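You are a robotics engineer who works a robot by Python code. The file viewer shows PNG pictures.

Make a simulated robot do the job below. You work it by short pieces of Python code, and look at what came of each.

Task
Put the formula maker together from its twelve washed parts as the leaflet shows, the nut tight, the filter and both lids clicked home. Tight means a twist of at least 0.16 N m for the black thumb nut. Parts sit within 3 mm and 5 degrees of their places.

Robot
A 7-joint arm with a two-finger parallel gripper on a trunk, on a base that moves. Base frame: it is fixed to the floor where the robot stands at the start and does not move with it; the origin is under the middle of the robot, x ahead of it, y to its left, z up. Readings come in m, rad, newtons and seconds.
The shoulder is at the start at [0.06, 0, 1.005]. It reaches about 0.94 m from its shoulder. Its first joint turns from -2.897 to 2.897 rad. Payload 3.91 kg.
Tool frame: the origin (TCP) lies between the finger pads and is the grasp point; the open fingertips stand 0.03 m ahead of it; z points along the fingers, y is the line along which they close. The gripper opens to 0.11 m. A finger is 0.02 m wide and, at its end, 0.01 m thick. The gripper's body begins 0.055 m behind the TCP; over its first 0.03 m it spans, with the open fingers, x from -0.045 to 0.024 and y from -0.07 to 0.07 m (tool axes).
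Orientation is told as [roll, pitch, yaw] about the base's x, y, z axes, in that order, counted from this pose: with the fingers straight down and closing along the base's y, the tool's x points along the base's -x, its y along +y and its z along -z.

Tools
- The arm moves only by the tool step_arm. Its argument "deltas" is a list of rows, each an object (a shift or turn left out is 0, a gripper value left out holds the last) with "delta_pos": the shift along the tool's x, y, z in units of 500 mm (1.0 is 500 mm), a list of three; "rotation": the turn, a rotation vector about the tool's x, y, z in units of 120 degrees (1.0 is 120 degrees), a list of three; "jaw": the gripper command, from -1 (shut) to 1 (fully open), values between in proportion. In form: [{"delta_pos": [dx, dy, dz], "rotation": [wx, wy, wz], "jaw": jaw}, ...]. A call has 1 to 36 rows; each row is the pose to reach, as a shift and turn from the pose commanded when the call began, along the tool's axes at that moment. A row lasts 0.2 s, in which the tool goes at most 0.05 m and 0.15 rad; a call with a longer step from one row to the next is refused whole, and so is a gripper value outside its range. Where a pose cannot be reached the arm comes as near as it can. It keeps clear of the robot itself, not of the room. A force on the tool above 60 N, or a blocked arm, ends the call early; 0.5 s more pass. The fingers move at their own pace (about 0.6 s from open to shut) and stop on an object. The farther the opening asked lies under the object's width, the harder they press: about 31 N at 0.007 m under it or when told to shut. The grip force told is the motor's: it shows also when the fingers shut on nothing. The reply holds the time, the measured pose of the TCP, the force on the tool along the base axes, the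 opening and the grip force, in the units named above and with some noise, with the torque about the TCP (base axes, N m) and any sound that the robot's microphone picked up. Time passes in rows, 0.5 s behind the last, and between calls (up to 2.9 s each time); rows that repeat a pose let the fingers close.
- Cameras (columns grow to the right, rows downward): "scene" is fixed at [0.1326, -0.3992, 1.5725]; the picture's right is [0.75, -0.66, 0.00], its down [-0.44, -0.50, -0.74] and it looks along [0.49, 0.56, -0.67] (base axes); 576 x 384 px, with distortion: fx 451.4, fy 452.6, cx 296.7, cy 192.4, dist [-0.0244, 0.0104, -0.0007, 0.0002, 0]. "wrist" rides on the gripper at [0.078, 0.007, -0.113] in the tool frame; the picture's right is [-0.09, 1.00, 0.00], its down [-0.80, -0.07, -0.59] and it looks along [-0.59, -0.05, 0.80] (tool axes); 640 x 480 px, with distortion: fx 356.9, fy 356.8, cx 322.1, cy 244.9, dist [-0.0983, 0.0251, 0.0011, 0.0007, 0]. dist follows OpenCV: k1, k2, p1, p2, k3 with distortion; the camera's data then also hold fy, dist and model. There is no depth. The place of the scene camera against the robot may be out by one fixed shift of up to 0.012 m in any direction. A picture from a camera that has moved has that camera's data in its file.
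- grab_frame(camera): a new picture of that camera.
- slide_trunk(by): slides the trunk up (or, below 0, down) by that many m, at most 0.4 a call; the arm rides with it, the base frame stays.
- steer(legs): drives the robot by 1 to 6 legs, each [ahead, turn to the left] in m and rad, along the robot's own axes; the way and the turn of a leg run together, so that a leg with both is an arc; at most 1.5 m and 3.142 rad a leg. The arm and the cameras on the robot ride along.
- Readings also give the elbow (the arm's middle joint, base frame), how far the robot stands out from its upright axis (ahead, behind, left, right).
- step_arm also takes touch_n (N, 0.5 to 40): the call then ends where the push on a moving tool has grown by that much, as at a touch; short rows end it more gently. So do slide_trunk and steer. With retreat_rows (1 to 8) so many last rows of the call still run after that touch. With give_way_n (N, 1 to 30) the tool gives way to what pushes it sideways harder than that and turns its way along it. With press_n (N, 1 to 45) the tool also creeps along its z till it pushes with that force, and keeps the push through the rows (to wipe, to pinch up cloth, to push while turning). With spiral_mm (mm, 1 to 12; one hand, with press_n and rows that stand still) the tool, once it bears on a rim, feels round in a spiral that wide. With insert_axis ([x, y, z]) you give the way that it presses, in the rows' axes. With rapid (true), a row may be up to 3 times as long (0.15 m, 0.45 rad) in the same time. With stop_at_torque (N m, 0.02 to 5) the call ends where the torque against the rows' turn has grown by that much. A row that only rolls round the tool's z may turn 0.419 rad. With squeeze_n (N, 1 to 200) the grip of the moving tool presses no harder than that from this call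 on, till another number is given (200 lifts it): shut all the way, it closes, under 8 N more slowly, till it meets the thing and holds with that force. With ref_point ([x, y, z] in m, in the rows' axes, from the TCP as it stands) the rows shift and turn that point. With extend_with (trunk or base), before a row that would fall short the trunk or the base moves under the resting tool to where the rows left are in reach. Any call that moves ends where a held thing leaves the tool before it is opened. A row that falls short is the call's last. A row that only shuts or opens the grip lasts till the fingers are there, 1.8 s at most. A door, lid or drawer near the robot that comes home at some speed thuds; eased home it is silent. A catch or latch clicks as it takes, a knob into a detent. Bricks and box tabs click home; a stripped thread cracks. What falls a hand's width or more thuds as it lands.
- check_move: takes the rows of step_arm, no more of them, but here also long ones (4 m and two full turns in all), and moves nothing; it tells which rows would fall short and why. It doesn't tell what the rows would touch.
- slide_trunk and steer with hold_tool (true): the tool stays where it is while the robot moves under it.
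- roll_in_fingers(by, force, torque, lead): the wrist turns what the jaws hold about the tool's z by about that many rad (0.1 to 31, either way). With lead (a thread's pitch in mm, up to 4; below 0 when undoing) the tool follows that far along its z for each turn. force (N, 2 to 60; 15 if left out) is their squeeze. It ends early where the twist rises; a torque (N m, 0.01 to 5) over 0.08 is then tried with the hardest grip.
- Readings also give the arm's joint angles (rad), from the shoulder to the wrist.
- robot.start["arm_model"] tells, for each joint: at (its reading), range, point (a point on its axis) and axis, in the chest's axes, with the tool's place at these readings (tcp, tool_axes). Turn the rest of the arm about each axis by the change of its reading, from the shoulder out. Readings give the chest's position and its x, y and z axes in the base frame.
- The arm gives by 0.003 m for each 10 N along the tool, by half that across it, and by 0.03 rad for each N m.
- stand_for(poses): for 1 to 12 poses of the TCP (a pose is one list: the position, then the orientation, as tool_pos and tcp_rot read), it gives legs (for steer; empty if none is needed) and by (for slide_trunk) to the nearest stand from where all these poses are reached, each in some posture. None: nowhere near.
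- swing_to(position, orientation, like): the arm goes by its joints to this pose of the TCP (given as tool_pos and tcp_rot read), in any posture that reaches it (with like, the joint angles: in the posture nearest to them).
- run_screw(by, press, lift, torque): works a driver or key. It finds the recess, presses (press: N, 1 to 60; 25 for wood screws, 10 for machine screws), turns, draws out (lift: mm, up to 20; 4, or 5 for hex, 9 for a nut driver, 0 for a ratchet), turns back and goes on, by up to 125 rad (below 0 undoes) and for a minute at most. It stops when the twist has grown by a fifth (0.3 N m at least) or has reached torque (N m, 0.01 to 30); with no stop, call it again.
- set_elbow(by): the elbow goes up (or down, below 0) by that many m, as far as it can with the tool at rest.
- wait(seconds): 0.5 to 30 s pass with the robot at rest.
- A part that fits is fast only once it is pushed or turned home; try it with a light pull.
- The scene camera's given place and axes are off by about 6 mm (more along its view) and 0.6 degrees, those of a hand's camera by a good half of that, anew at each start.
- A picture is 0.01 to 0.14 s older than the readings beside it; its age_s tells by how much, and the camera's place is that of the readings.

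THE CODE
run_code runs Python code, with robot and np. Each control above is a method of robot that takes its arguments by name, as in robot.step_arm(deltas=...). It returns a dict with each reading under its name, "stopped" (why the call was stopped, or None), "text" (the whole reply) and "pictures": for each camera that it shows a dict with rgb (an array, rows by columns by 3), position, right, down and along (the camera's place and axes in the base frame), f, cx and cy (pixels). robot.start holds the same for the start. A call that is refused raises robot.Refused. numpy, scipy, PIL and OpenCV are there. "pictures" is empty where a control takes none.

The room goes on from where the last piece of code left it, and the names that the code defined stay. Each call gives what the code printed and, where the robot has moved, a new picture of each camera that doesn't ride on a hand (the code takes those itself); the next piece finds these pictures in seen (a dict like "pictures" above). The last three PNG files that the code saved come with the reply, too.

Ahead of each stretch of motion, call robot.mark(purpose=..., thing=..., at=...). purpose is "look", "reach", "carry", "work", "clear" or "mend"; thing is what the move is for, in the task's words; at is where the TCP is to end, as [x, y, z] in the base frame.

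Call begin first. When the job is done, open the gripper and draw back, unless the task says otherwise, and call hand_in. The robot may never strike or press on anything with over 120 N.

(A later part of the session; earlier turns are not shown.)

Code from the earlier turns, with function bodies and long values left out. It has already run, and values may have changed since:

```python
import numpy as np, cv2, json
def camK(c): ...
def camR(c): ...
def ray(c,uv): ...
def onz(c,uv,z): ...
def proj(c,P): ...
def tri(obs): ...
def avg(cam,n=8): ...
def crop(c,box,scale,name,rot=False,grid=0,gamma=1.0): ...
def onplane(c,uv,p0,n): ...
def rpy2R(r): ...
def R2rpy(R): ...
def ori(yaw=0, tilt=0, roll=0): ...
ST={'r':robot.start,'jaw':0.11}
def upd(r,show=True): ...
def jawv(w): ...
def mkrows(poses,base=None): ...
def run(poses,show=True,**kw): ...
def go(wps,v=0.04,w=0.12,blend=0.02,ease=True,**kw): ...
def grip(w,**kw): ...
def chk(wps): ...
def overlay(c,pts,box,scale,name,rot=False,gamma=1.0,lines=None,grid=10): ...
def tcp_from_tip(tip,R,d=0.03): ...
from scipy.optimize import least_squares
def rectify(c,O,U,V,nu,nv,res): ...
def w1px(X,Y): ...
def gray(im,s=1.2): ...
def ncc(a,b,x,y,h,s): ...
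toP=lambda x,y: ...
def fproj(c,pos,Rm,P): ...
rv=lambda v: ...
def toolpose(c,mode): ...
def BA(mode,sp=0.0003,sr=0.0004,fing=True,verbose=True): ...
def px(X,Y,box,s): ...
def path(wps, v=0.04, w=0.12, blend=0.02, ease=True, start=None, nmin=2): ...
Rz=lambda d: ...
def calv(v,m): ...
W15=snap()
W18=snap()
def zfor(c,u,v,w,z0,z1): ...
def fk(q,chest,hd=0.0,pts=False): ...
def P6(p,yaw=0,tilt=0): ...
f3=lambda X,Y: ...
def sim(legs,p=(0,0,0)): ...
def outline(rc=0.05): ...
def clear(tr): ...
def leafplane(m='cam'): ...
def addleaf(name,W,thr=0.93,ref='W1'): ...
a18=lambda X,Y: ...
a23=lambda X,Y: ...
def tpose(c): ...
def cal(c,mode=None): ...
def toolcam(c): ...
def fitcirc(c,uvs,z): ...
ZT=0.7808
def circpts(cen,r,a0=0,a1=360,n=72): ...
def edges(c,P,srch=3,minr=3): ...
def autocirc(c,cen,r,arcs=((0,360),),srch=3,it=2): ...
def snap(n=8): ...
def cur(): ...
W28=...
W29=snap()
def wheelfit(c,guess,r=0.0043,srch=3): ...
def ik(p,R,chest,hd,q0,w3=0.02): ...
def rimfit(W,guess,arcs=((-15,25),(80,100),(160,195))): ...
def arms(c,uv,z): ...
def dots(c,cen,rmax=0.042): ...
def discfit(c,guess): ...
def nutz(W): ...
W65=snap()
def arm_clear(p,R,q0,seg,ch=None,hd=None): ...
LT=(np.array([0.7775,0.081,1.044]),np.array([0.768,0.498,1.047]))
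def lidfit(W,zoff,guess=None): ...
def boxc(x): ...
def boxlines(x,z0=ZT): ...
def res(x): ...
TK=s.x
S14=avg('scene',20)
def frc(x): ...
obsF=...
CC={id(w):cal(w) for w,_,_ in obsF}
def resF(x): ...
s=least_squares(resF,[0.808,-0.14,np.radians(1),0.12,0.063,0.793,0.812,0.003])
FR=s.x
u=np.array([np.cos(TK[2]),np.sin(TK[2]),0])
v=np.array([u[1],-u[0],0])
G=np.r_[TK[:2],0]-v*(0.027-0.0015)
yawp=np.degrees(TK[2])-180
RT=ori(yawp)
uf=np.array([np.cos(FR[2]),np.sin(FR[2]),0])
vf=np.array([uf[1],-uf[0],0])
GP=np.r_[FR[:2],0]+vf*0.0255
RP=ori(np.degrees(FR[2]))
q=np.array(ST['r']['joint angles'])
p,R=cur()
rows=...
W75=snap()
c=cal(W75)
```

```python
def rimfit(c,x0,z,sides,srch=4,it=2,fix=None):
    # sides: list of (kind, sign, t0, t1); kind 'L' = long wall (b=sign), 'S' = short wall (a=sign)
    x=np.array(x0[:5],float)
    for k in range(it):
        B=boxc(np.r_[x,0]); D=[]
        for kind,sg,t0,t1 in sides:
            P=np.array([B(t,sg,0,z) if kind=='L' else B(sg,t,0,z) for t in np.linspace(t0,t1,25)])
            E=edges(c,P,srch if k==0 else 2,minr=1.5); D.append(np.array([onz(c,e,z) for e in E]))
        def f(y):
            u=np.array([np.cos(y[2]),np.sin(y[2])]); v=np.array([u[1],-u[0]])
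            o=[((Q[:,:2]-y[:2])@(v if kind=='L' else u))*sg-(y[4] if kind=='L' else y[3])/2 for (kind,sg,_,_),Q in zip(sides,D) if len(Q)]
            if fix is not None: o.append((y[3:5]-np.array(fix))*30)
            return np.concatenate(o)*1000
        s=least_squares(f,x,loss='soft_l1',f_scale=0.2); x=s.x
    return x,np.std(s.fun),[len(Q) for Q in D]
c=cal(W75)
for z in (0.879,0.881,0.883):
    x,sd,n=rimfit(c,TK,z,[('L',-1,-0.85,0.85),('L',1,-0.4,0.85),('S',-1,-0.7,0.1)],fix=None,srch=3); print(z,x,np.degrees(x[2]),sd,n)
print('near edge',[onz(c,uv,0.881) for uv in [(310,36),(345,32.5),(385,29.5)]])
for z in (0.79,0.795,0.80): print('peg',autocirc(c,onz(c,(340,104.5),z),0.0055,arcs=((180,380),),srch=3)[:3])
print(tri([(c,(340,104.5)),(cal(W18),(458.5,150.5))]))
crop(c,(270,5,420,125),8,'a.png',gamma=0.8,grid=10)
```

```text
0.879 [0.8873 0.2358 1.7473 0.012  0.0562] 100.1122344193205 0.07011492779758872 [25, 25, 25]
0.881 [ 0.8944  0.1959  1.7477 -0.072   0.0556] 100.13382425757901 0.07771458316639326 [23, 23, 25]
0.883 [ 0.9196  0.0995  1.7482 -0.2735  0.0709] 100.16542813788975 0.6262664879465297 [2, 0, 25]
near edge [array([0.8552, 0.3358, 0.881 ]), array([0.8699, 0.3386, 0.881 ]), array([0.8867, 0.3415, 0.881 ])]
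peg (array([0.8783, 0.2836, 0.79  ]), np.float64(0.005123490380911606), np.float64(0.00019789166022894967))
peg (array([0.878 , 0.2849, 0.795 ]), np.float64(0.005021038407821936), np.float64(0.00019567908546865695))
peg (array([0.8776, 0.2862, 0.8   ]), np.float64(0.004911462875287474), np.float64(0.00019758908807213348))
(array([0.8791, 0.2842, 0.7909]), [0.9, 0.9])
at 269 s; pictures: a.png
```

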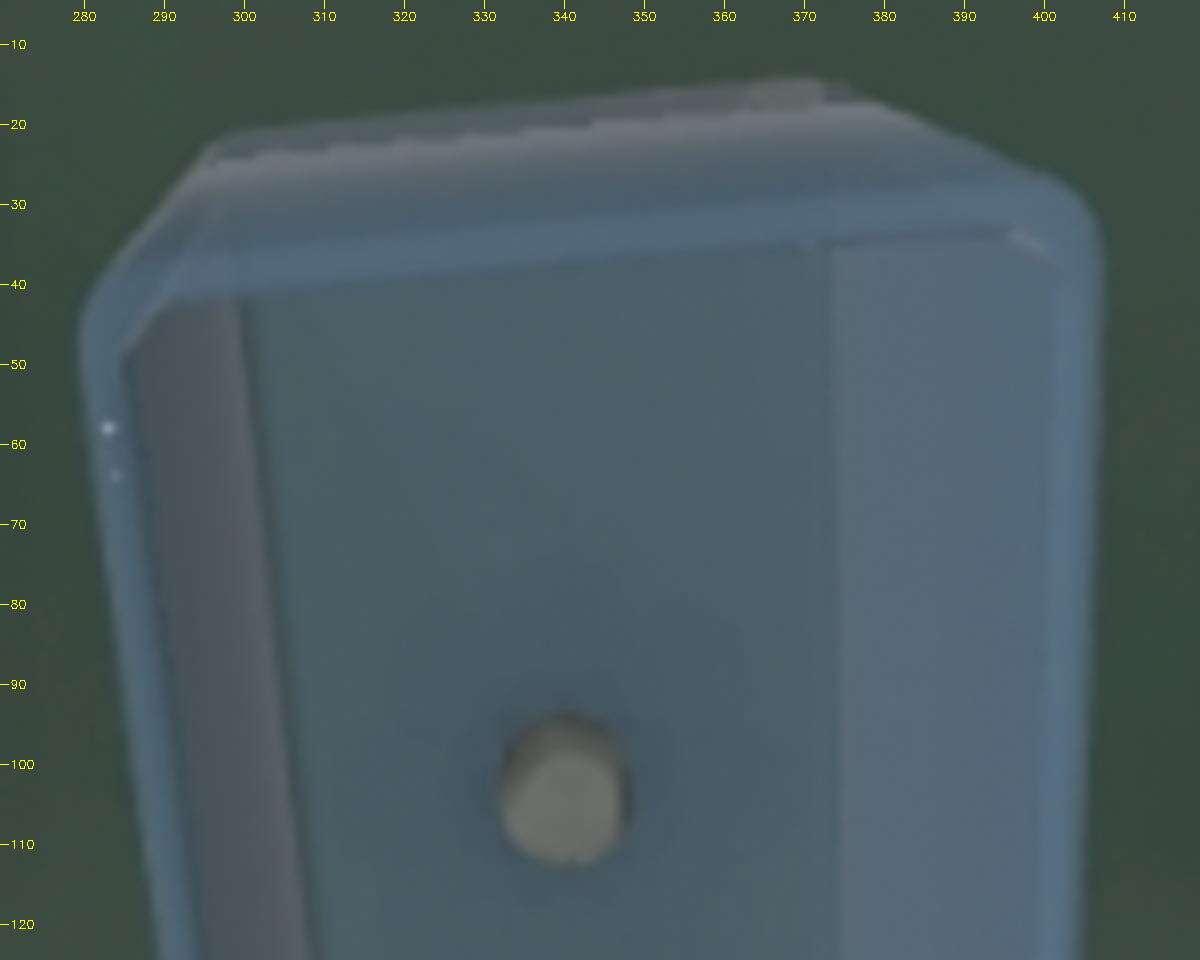

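```python
x0=np.array([0.8783,0.2845,np.radians(100.1),0.110,0.0555])
for z in (0.881,0.883):
    x,sd,n=rimfit(c,x0,z,[('L',-1,-0.85,0.85),('L',1,-0.4,0.85),('S',-1,-0.7,0.1),('S',1,-0.7,0.7)],srch=2); print(z,x,np.degrees(x[2]),sd,n)
x,sd,n=rimfit(c,x0,0.881,[('L',-1,-0.85,0.85),('L',1,-0.4,0.85),('S',-1,-0.7,0.1),('S',1,-0.7,0.7)],srch=2)
TK2=np.r_[x,0.100]
u=np.array([np.cos(x[2]),np.sin(x[2]),0]); v=np.array([u[1],-u[0],0])
G=np.r_[x[:2],0]-v*(x[4]/2-0.00125); RT=ori(np.degrees(x[2])-180); print(G)
assert np.linalg.norm(G[:2]-[0.8526,0.280])<0.003
r=go([(np.r_[G[:2],0.92],RT,0.022),(np.r_[G[:2],0.886],RT,None)],v=0.015,blend=0.01)
W76=snap(); print(cur()[0]); c=cal(W76)
overlay(c,None,(200,0,560,310),3,'a.png',lines=boxlines(TK2),gamma=0.8,grid=20)
```

```text
0.881 [0.8784 0.2851 1.7474 0.1092 0.0556] 100.1179254183259 0.09343726329756875 [25, 25, 25, 25]
0.883 [0.8762 0.2968 1.7483 0.0857 0.0549] 100.16898743051553 0.05427075311221662 [25, 25, 1, 25]
[0.8523 0.2804 0.    ]
t 270.4 pos [0.8537, 0.2803, 0.8837] rpy [  0.1  -0.1 -79.3] F [0.7, 0.0, -0.6] T [-0.02, 0.0, -0.01] open 0.0225 grip 0.1 stop: None
    joint angles: [-0.237, 1.038, -0.194, 1.384, 0.246, 0.74, 1.326]
    joints allow a turn about the tool's z of: [2.094, -5.061]
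cam-read offset mm [-0.4439  0.001   0.2861]
[0.8535 0.2803 0.8838]
at 270 s; pictures: scene, a.png
```

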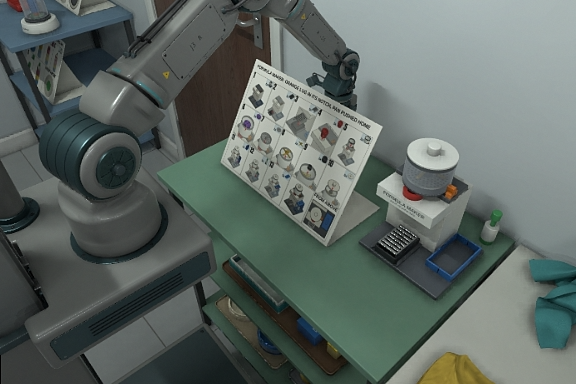

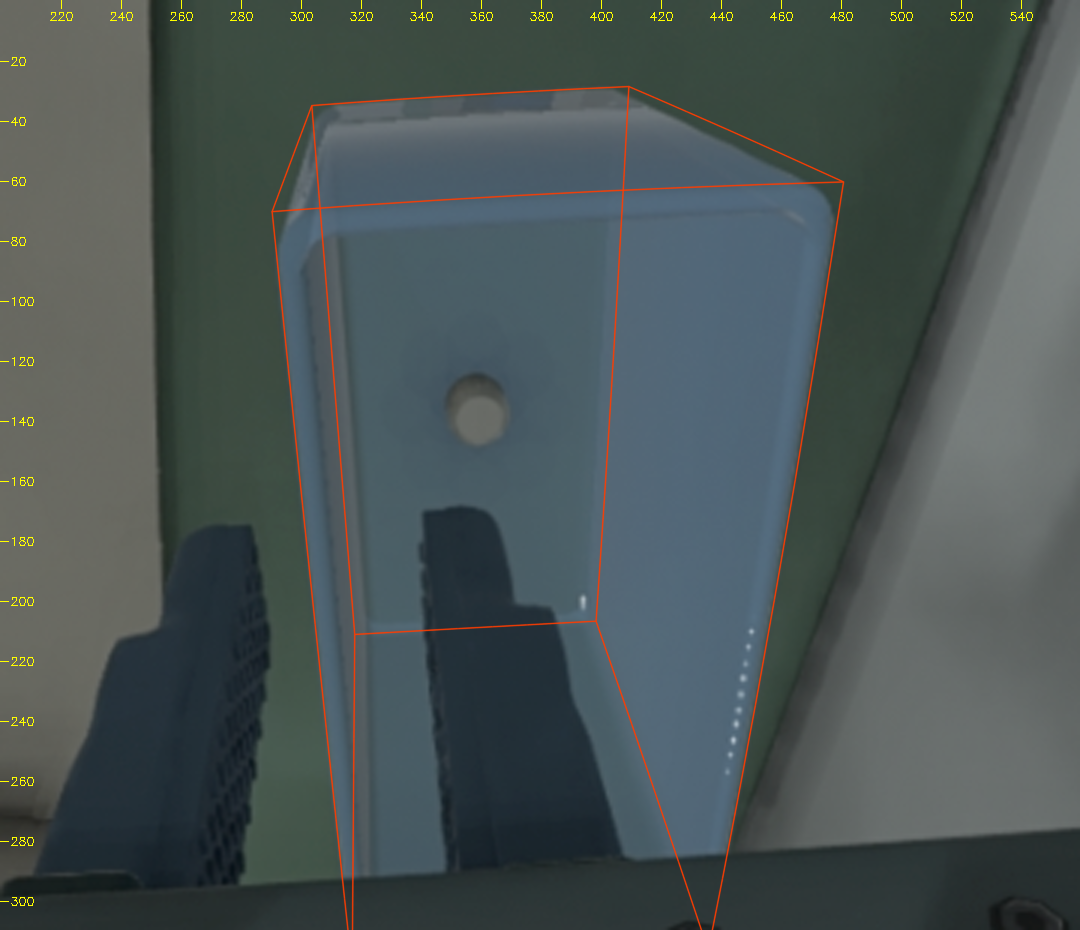

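```python
r=grip(0.0,squeeze_n=28)
W77=snap(); print(cur()[0]); c=cal(W77)
x,sd,n=rimfit(c,TK2+np.array([0.001,0,0,0,0,0]),0.881,[('L',-1,0.35,0.85),('L',1,-0.3,0.85),('S',1,-0.7,0.7)],srch=4,fix=(0.1092,0.0556)); print(x,np.degrees(x[2]),sd,n)
overlay(c,None,(200,0,560,310),3,'a.png',lines=boxlines(np.r_[x,0.1]),gamma=0.8,grid=20)
print('peg',autocirc(c,np.r_[x[:2],0.794],0.005,arcs=((180,380),),srch=3)[:3])
```

```text
t 271.0 pos [0.8537, 0.2805, 0.8836] rpy [  0.1  -0.1 -79.3] F [0.4, 0.3, 0.0] T [-0.03, 0.01, -0.02] open 0.0024 grip 31.8 stop: None
    mean force: [-0.33, 0.04, 0.43]
    joint angles: [-0.237, 1.038, -0.195, 1.384, 0.246, 0.74, 1.328]
    joints allow a turn about the tool's z of: [2.094, -5.061]
cam-read offset mm [-0.4106 -0.0484  0.2159]
[0.8535 0.2805 0.8837]
[0.8793 0.2853 1.7587 0.1092 0.0556] 100.76572927190287 0.10614690097996038 [25, 25, 25]
peg (array([0.8788, 0.2852, 0.794 ]), np.float64(0.005191127043001776), np.float64(0.00013361824246606316))
at 271 s; pictures: scene, a.png
```

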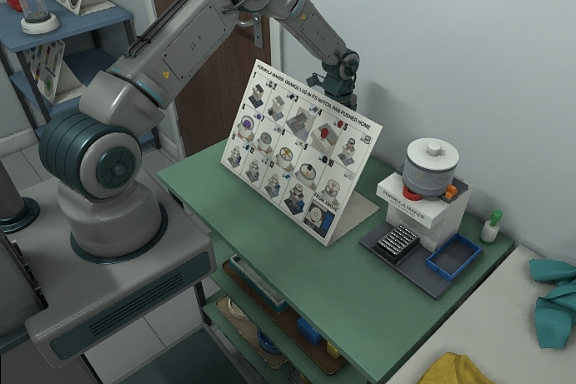

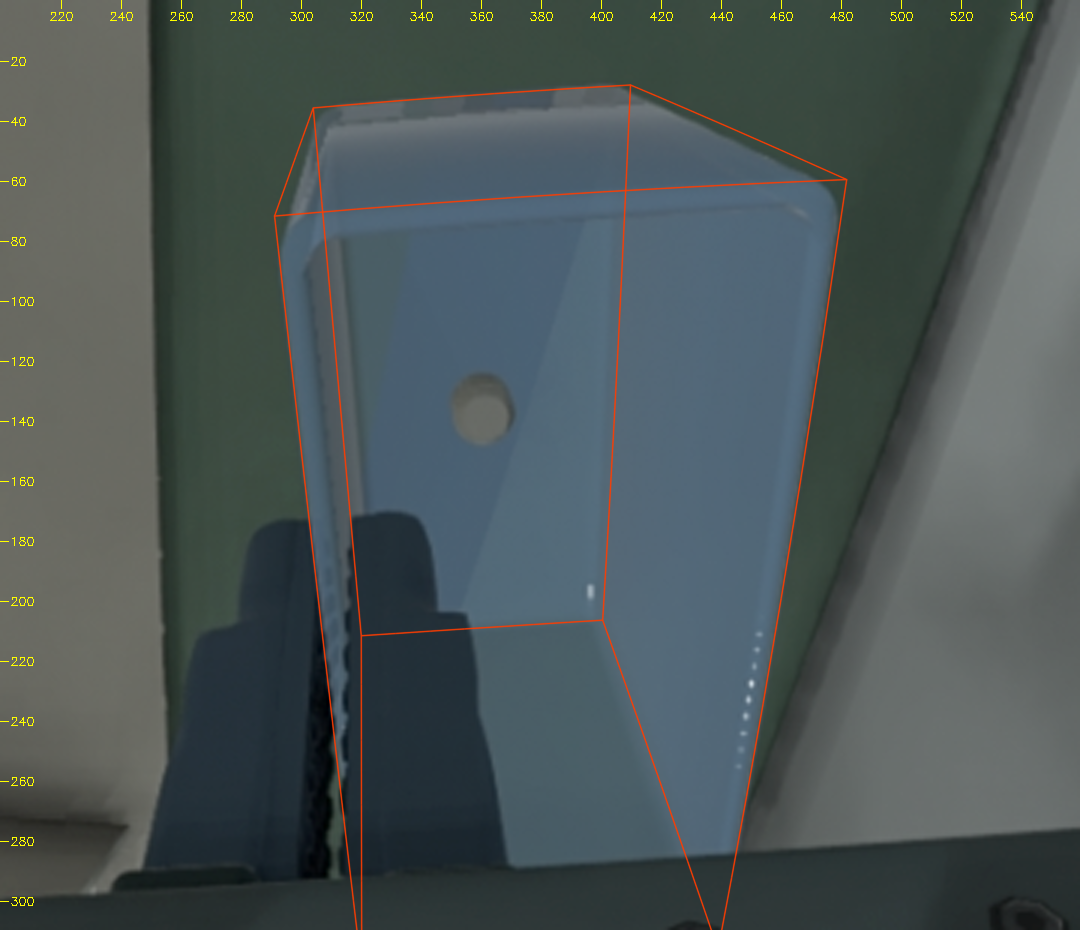

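```python
tp,tR=cur()
TKoff=tR.T@(np.array([0.8791,0.2853,ZT])-tp); TKR=tR.T@Rz(np.degrees(x[2])-180); print(TKoff)
def tankpose(bottom,yaw):  # TCP pose for the tank's bottom centre
    R=Rz(yaw)@TKR.T; return np.array(bottom)-R@TKoff,R
pP,RP=tankpose([FR[0],FR[1],0.794],1.05); print(pP,np.degrees(R2rpy(RP)))
robot.mark(purpose='carry',thing='tank',at=[float(a) for a in pP])
r=go([(np.array([0.856,0.2805,0.92]),tR,None,0.02),(np.array([0.864,0.278,1.185]),tR,None),(np.array([pP[0],pP[1]-0.010,1.185]),RP,None),(np.array([pP[0],pP[1]-0.008,1.02]),RP,None,0.035),(np.array([pP[0],pP[1]-0.004,0.935]),RP,None,0.02)],v=0.04,w=0.12,blend=0.03,touch_n=None) if False else go([(np.array([0.856,0.2805,0.92]),tR,None,0.02),(np.array([0.864,0.278,1.185]),tR,None),(np.array([pP[0],pP[1]-0.010,1.185]),RP,None),(np.array([pP[0],pP[1]-0.008,1.02]),RP,None,0.035),(np.array([pP[0],pP[1]-0.005,0.938]),RP,None,0.02)],v=0.04,w=0.12,blend=0.03)
W78=snap(); tp,tR=cur(); print(tp); c=cal(W78)
b=tp+tR@TKoff; print('bottom',b)
def frlines(x=FR):
    B=frc(x); S=[(-1,-1),(-1,1),(1,1),(1,-1),(-1,-1)]
    return [np.vstack([np.linspace(B(*S[k],1,i),B(*S[k+1],1,i),8) for k in range(4)]) for i in (0,1)]
crop(c,(200,0,560,310),3,'a.png',gamma=0.8,grid=20)
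overlay(c,None,(200,0,560,310),3,'b.png',lines=frlines()+boxlines(np.r_[b[:2],np.arctan2(*(tR@TKR)[[1,0],0]),0.1092,0.0556,0.1],b[2]),gamma=0.8,grid=20)
S15=avg('scene',16); crop(S15,(405,150,525,295),7,'c.png',grid=10,gamma=0.75)
```

```text
[-0.0002  0.0259  0.1029]
[ 0.8067 -0.1659  0.8969] [ 0.0755 -0.0377  0.3513]
t 277.5 pos [0.8018, -0.1701, 0.9401] rpy [-0.1  0.   1.1] F [-0.1, 0.0, -1.3] T [-0.01, 0.01, -0.01] open 0.0024 grip 30.8 stop: None
    joint angles: [0.585, 1.103, -0.035, 1.026, 0.035, 1.012, -0.649]
    joints allow a turn about the tool's z of: [4.014, -2.793]
cam-read offset mm [-1.0696 -0.175   0.0416]
[ 0.8013 -0.1702  0.9401]
bottom [ 0.8007 -0.1444  0.8372]
at 278 s; pictures: scene, a.png, b.png, c.png
```

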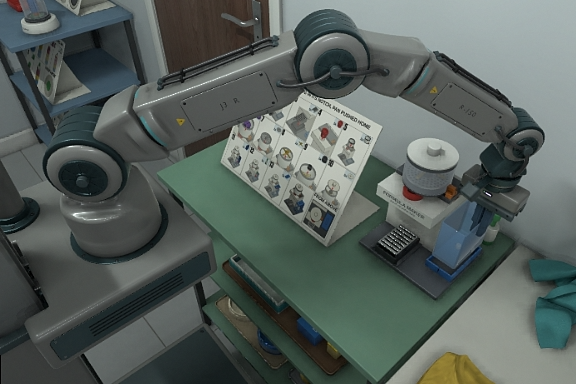

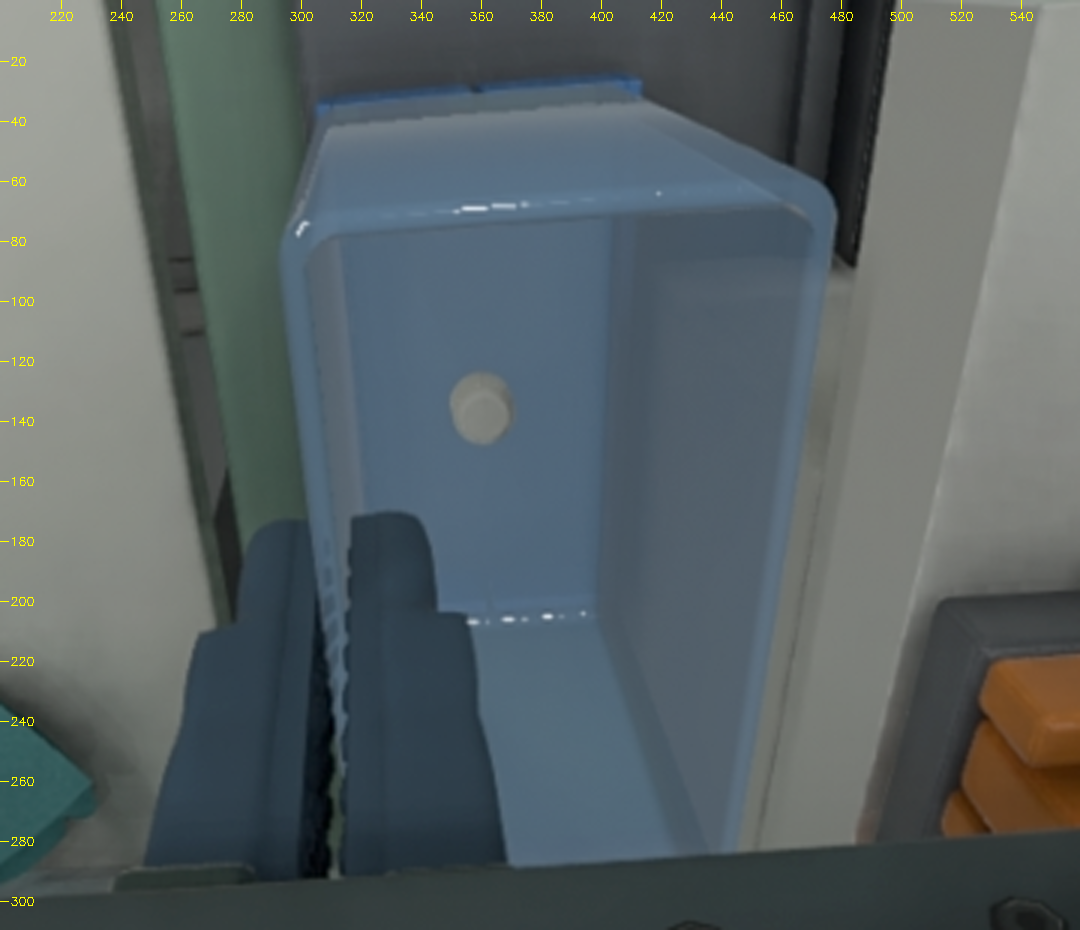

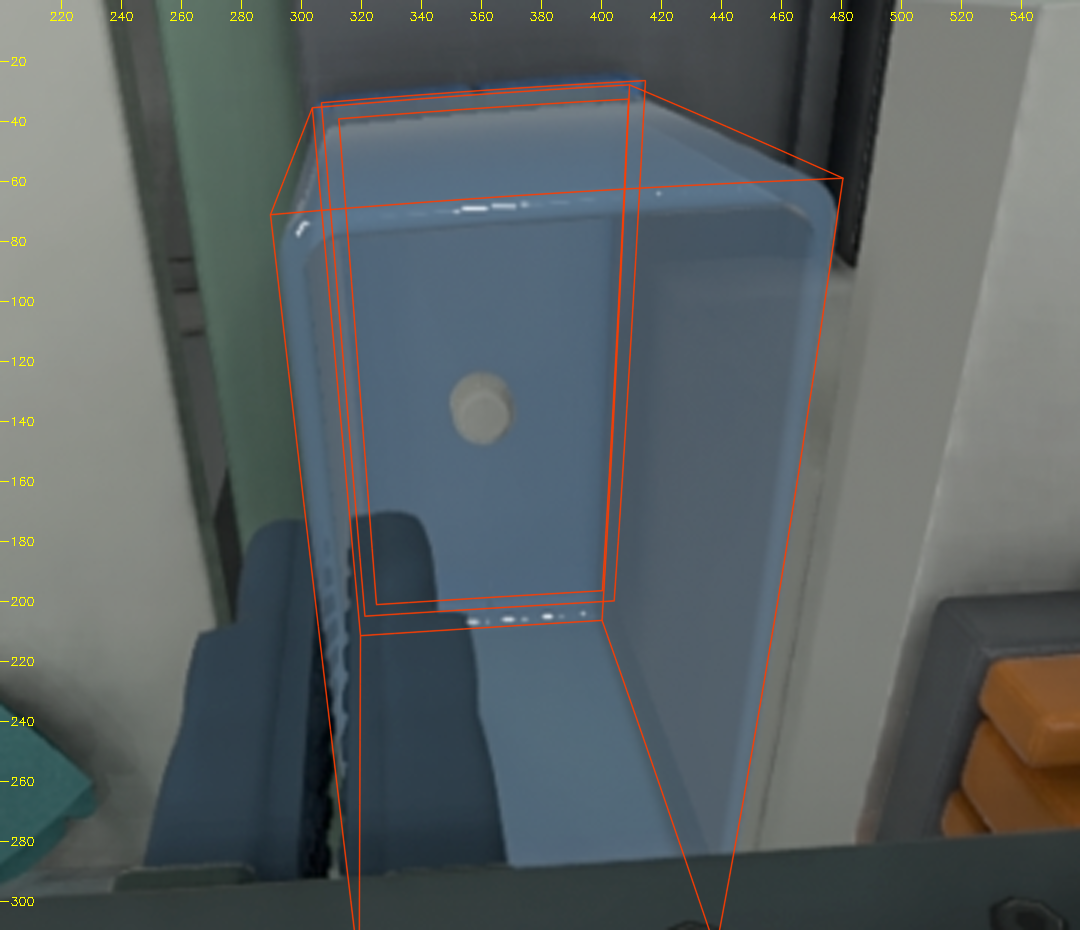

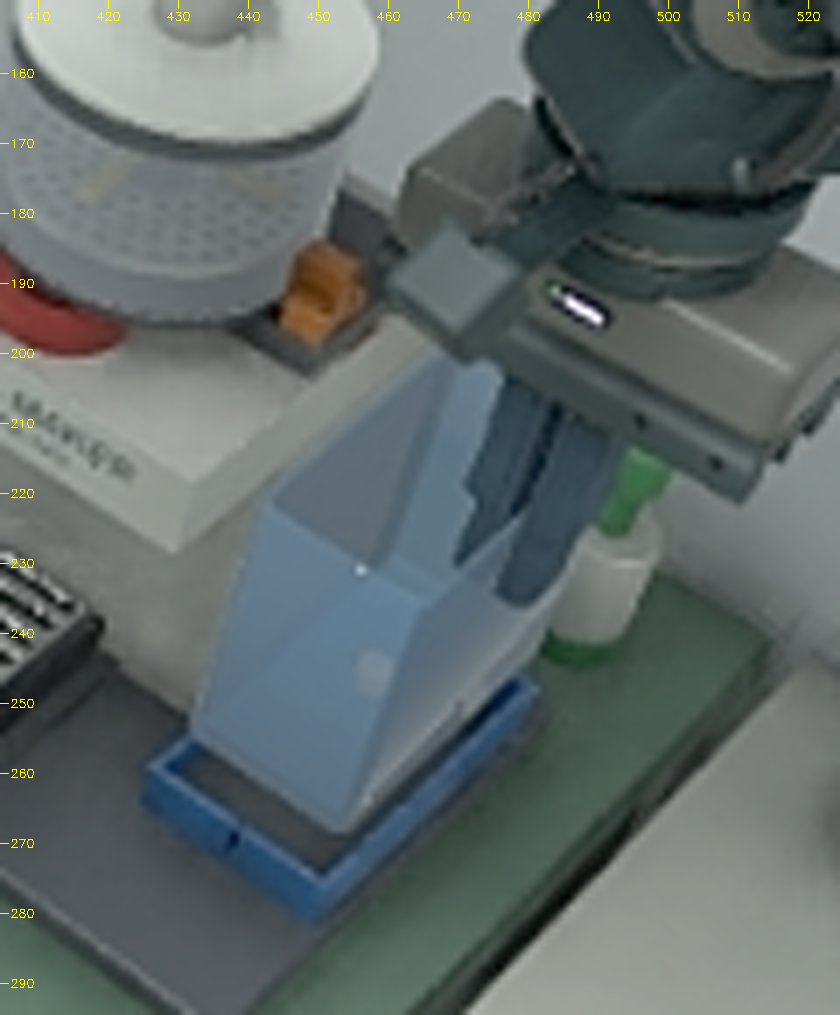

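```python
crop(c,(295,15,425,55),9,'a.png',gamma=0.7,grid=5)
overlay(c,[frc(FR)(-1,1,0,0),frc(FR)(-1,-1,0,0),frc(FR)(-1,0,1,0),frc(FR)(-1,0,0,0)],(295,15,425,55),9,'b.png',lines=frlines(),gamma=0.7,grid=5)
s=cal(S15); overlay(s,None,(415,215,495,295),11,'c.png',lines=frlines()+boxlines(np.r_[b[:2],np.arctan2(*(tR@TKR)[[1,0],0]),0.1092,0.0556,0.1],b[2]),gamma=0.8,grid=10)
print(np.degrees(np.arctan2(*(tR@TKR)[[1,0],0])))
```

```text
1.1946393479323678
at 278 s; pictures: a.png, b.png, c.png
```

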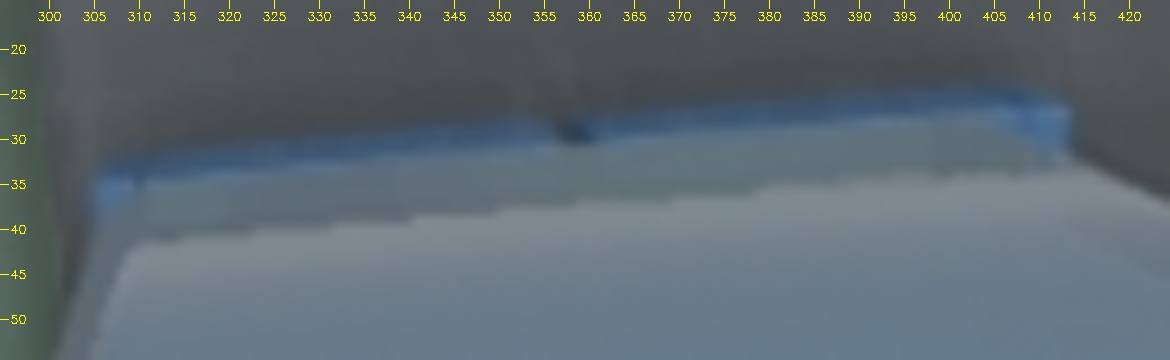

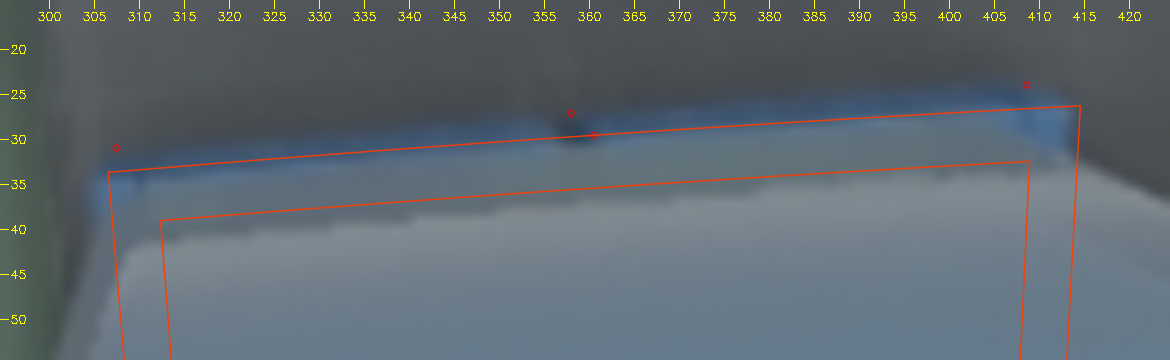

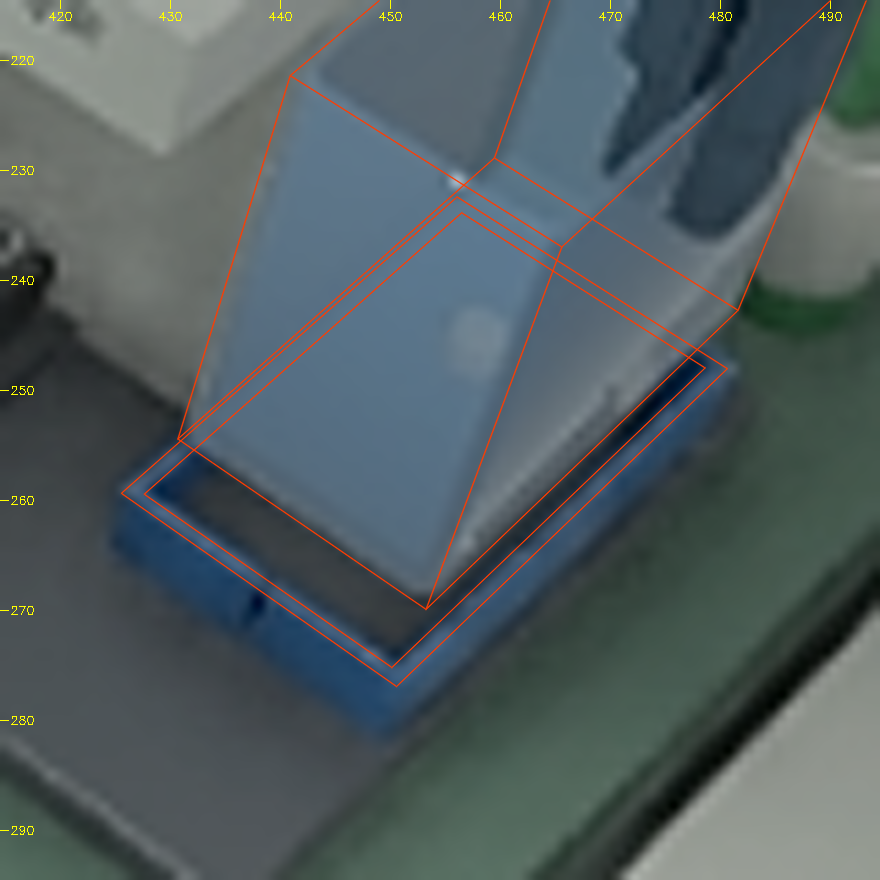

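```python
FC=np.array([0.8066,-0.1407])
pP,RP=tankpose([FC[0],FC[1],0.8165],1.05)
r=go([(pP+np.array([0,0,0.008]),RP,None),(pP,RP,None)],v=0.006,blend=0.003)
W79=snap(); tp,tR=cur(); c=cal(W79); b=tp+tR@TKoff; print('bottom',b,np.degrees(np.arctan2(*(tR@TKR)[[1,0],0])))
FR2=FR.copy(); FR2[:2]=FC
crop(c,(285,10,435,60),8,'a.png',gamma=0.7,grid=5)
overlay(c,None,(285,10,435,60),8,'b.png',lines=frlines(FR2),gamma=0.7,grid=5)
S16=avg('scene',16); crop(S16,(415,215,495,295),11,'c.png',gamma=0.75,grid=10)
```

```text
t 279.0 pos [0.8079, -0.1671, 0.9194] rpy [-0.1  0.   1.1] F [-0.1, -0.3, -1.2] T [-0.01, -0.03, 0.02] open 0.0024 grip 30.8 stop: None
    joint angles: [0.576, 1.148, -0.033, 0.997, 0.035, 0.997, -0.641]
    joints allow a turn about the tool's z of: [4.014, -2.793]
cam-read offset mm [-0.6571 -0.7282 -0.252 ]
bottom [ 0.807  -0.1416  0.8163] 1.2129941680860339
at 279 s; pictures: scene, a.png, b.png, c.png
```

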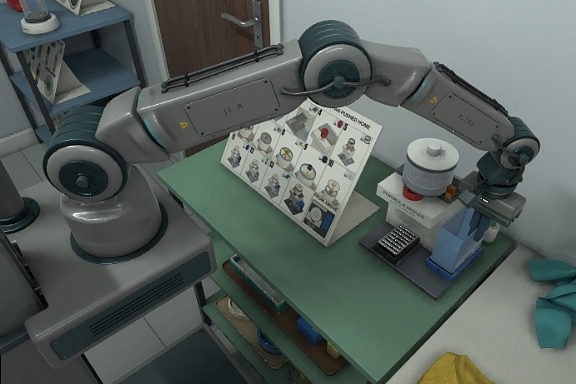

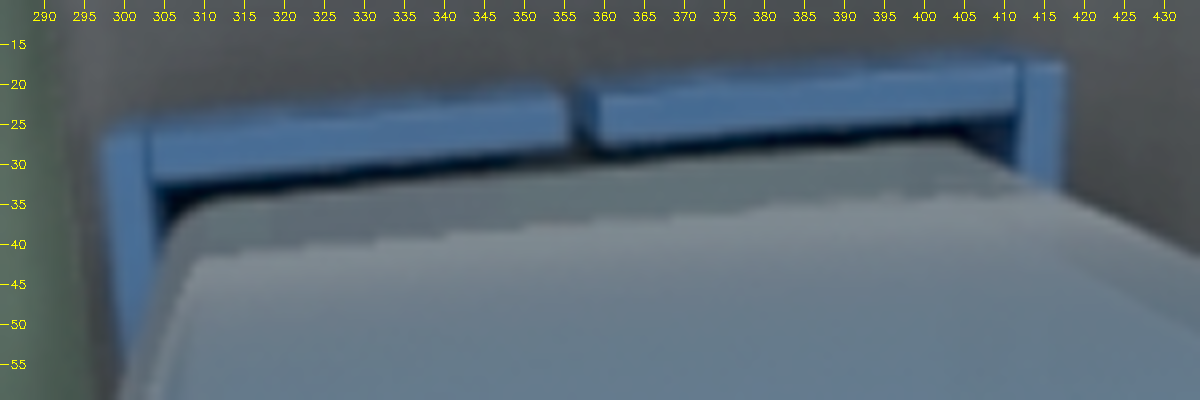

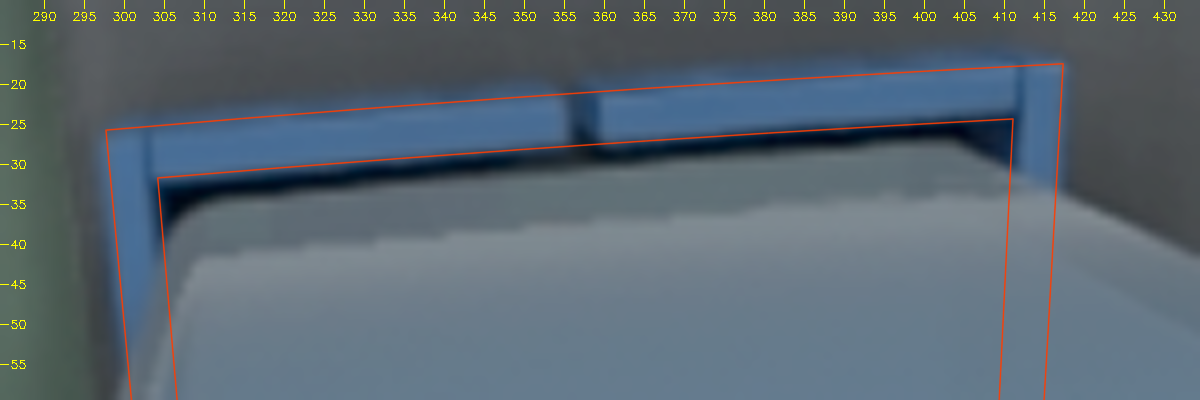

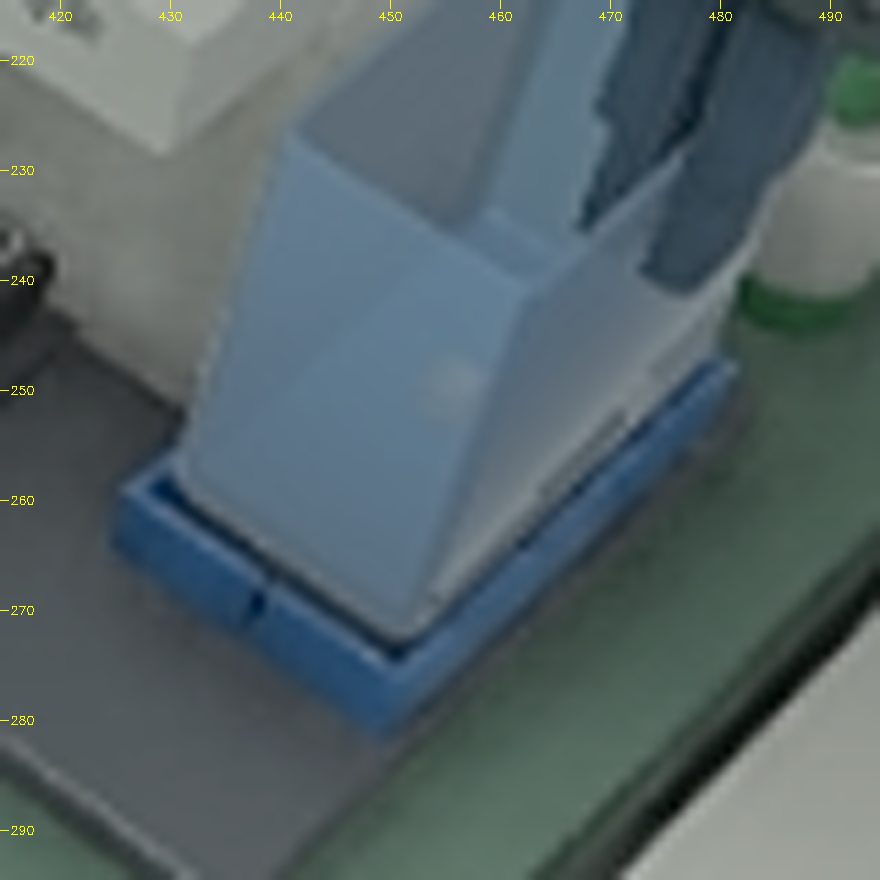

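```python
p1,_=tankpose([FC[0],FC[1],0.8135],1.05); p2,_=tankpose([FC[0],FC[1],0.790],1.05)
r=go([(p1,tR,None,0.002),(p2,tR,None)],v=0.004,blend=0.001,touch_n=4)
W80=snap(); tp,tR=cur(); c=cal(W80); b=tp+tR@TKoff; print('bottom',b,np.degrees(np.arctan2(*(tR@TKR)[[1,0],0])))
crop(c,(200,0,560,310),3,'a.png',gamma=0.8,grid=20)
S17=avg('scene',16); crop(S17,(405,170,515,295),8,'c.png',gamma=0.75,grid=10)
```

```text
t 281.5 pos [0.8082, -0.1673, 0.8975] rpy [ 0.1 -0.1  1.1] F [0.6, 0.8, 0.7] T [0.0, -0.04, -0.03] open 0.0024 grip 31.0 stop: stopped in row 10: the force on the tool changed by as much as was asked; the commanded pose now lies on the row's line, as far along as the tool got
    joint angles: [0.578, 1.183, -0.031, 0.988, 0.037, 0.969, -0.641]
    joints allow a turn about the tool's z of: [4.014, -2.793]
    stopped in row 10: the force on the tool changed by as much as was asked; the commanded pose now lies on the row's line, as far along as the tool got
cam-read offset mm [-1.9318 -0.4657  0.6977]
bottom [ 0.8068 -0.1416  0.7949] 1.2371528080084908
at 281 s; pictures: scene, a.png, c.png
```

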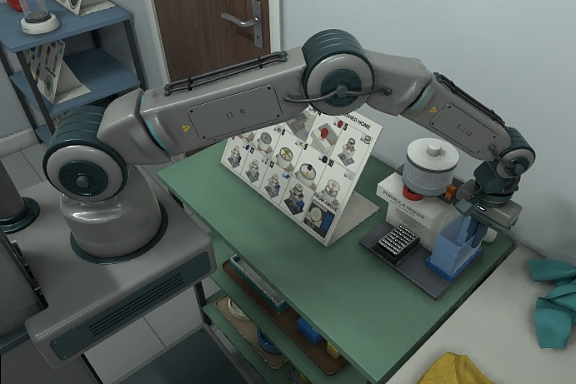

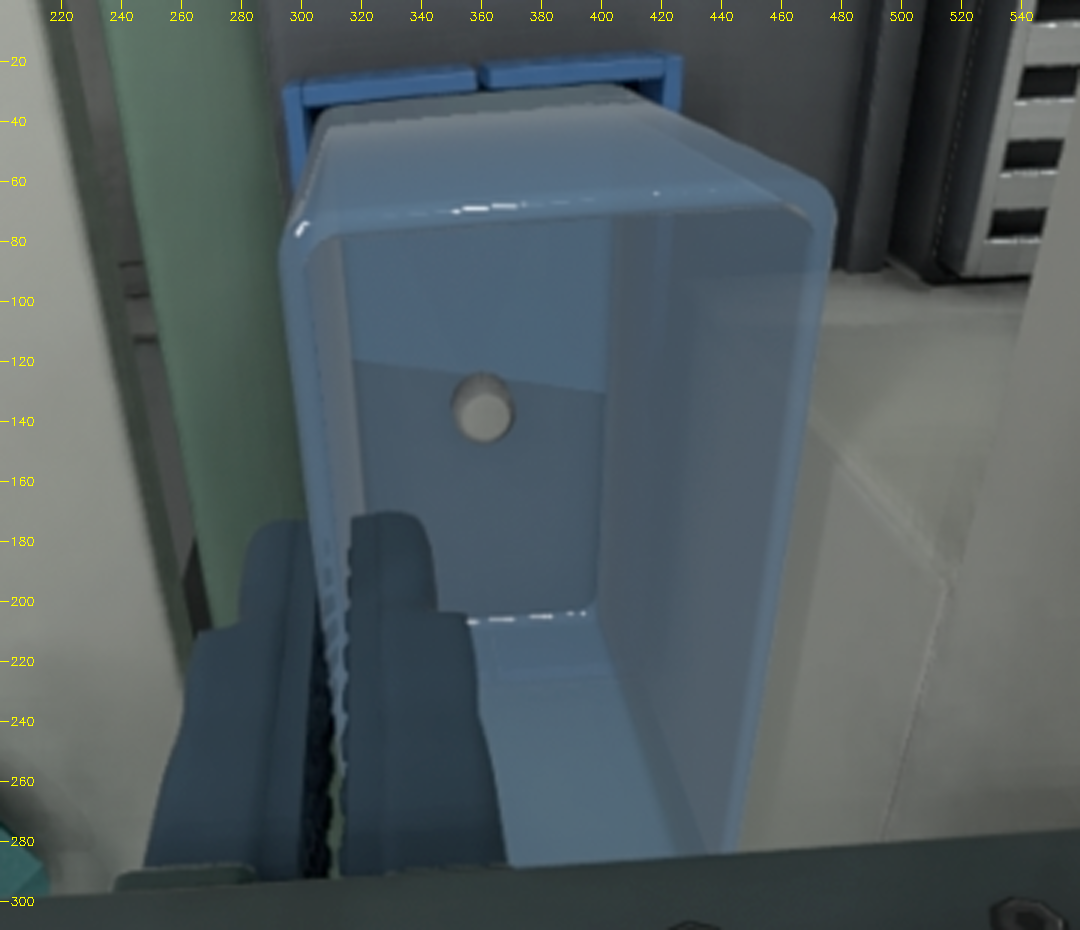

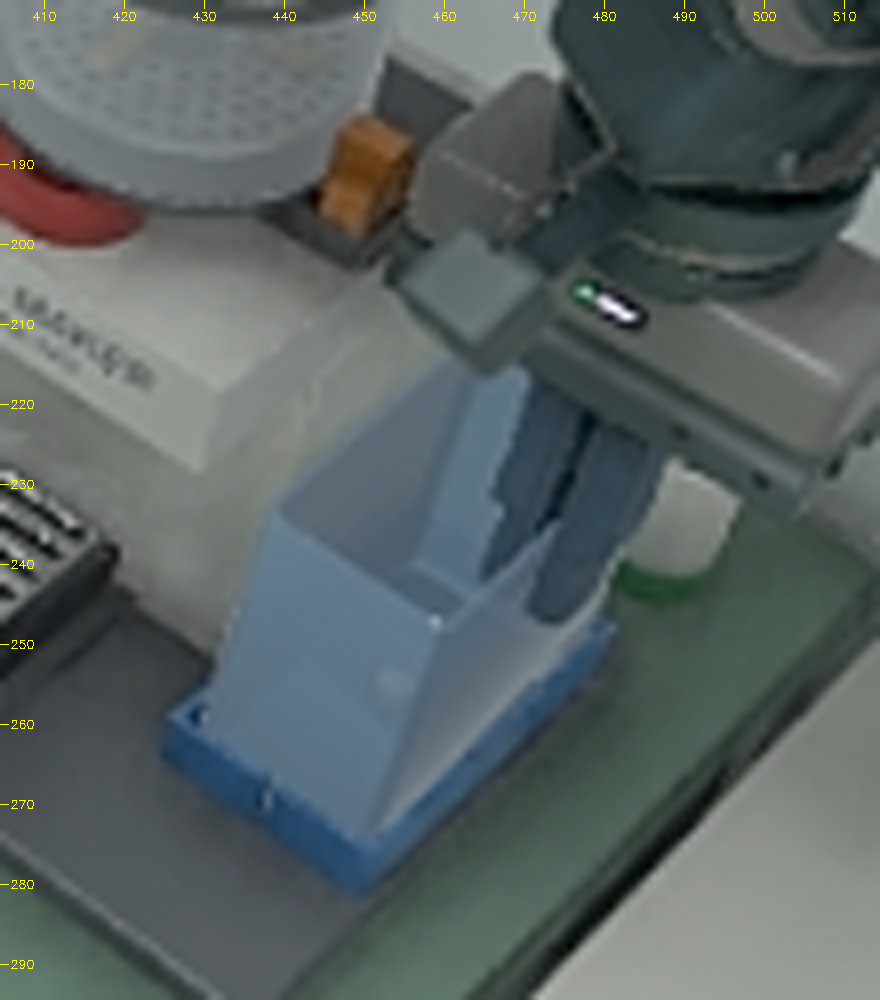

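```python
crop(W18,(105,0,175,85),11,'a.png',grid=5,gamma=0.7)
crop(W65,(400,105,460,165),14,'b.png',grid=5,gamma=0.7)
crop(S14,(470,200,510,252),18,'c.png',grid=5,gamma=0.7)
```

```text
at 281 s; pictures: a.png, b.png, c.png
```

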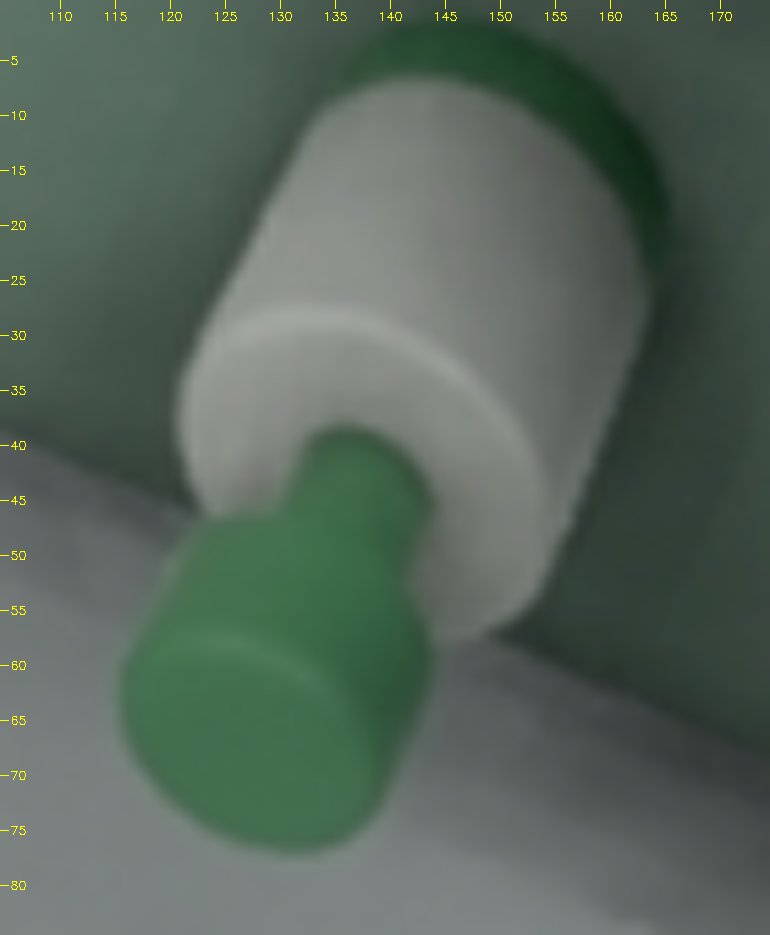

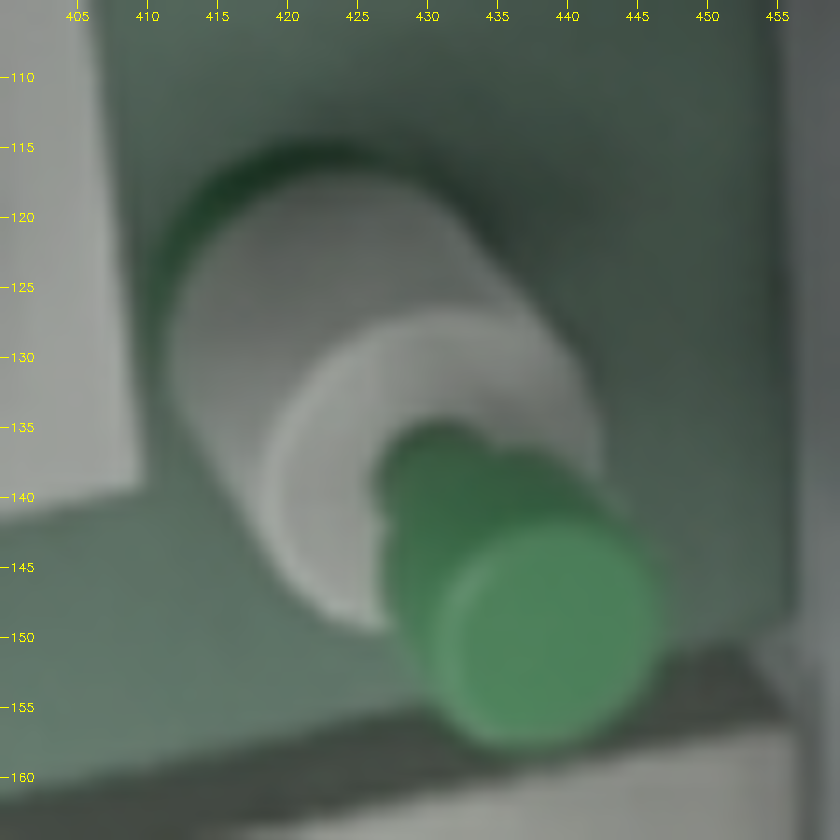

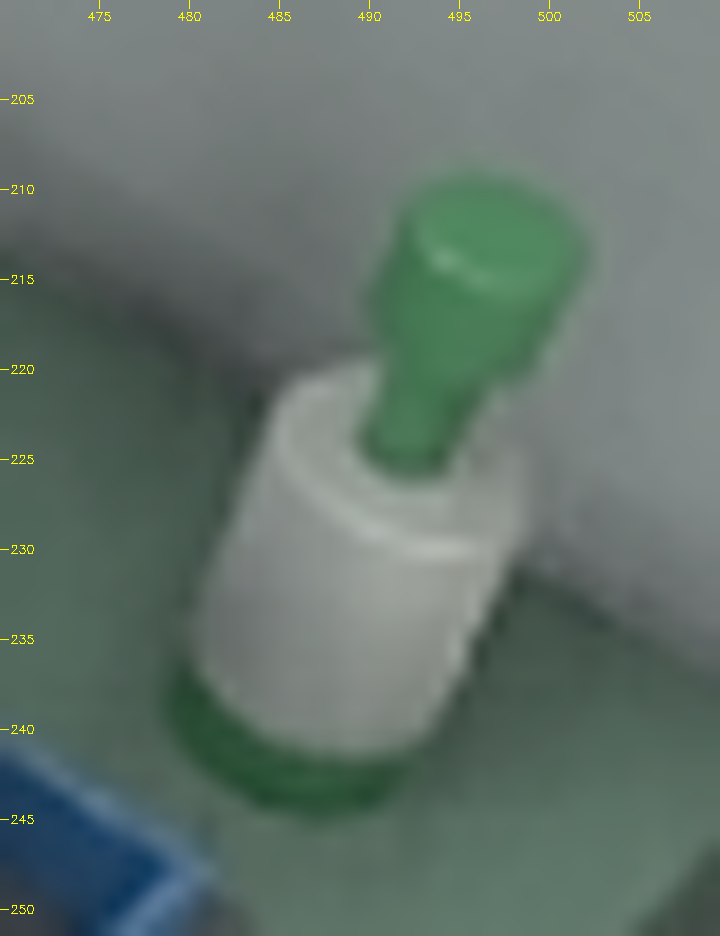

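```python
c18,c65,s14=cal(W18),cal(W65),cal(S14)
KT,e=tri([(c18,(127.3,67.3)),(c65,(438.5,150)),(s14,(497,212.6))]); print('knob top',KT,e)
BT,e=tri([(c18,(137.5,42.8)),(c65,(430.3,138.3)),(s14,(491.7,225))]); print('body top',BT,e)
print('knob r',fitcirc(c65,[(446.6,149),(430.4,151),(439,141.8),(437.5,158.5)],KT[2]), fitcirc(c18,[(115.3,63),(139.5,71),(131,77.2),(124,57.3)],KT[2]))
print('body r',fitcirc(c18,[(120.6,37),(133,27.3),(154.7,47),(147,58)],BT[2]))
FX=(KT[:2]+BT[:2])/2
L=[circpts(np.r_[FX,z],r) for z,r in ((KT[2],0.011),(KT[2]-0.018,0.011),(BT[2],0.017),(ZT+0.01,0.017),(ZT,0.017))]
overlay(c18,None,(105,0,175,85),11,'a.png',lines=L,gamma=0.7)
overlay(s14,None,(470,200,510,252),18,'c.png',lines=L,gamma=0.7)
print('wall',[onz(c65,u,ZT) for u in [(456,110),(456.5,148)]],[onz(s14,u,ZT) for u in [(470,214),(510,237)]])
```

```text
knob top [ 0.9259 -0.155   0.8716] [0.7, 0.3, 0.5]
body top [ 0.9262 -0.1551  0.8316] [0.3, 0.2, 0.2]
knob r (array([ 0.9256, -0.1555,  0.8716]), np.float64(0.010402488655131263), np.float64(0.0004397056992888507)) (array([ 0.9265, -0.1542,  0.8716]), np.float64(0.010333681061120752), np.float64(0.00013895873521249953))
body r (array([ 0.927 , -0.1544,  0.8316]), np.float64(0.015981082909860212), np.float64(0.00014336675998306313))
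wall [array([ 0.9766, -0.1428,  0.7808]), array([ 0.9764, -0.2005,  0.7808])] [array([ 0.9735, -0.0824,  0.7808]), array([ 0.9783, -0.1888,  0.7808])]
at 281 s; pictures: a.png, c.png
```

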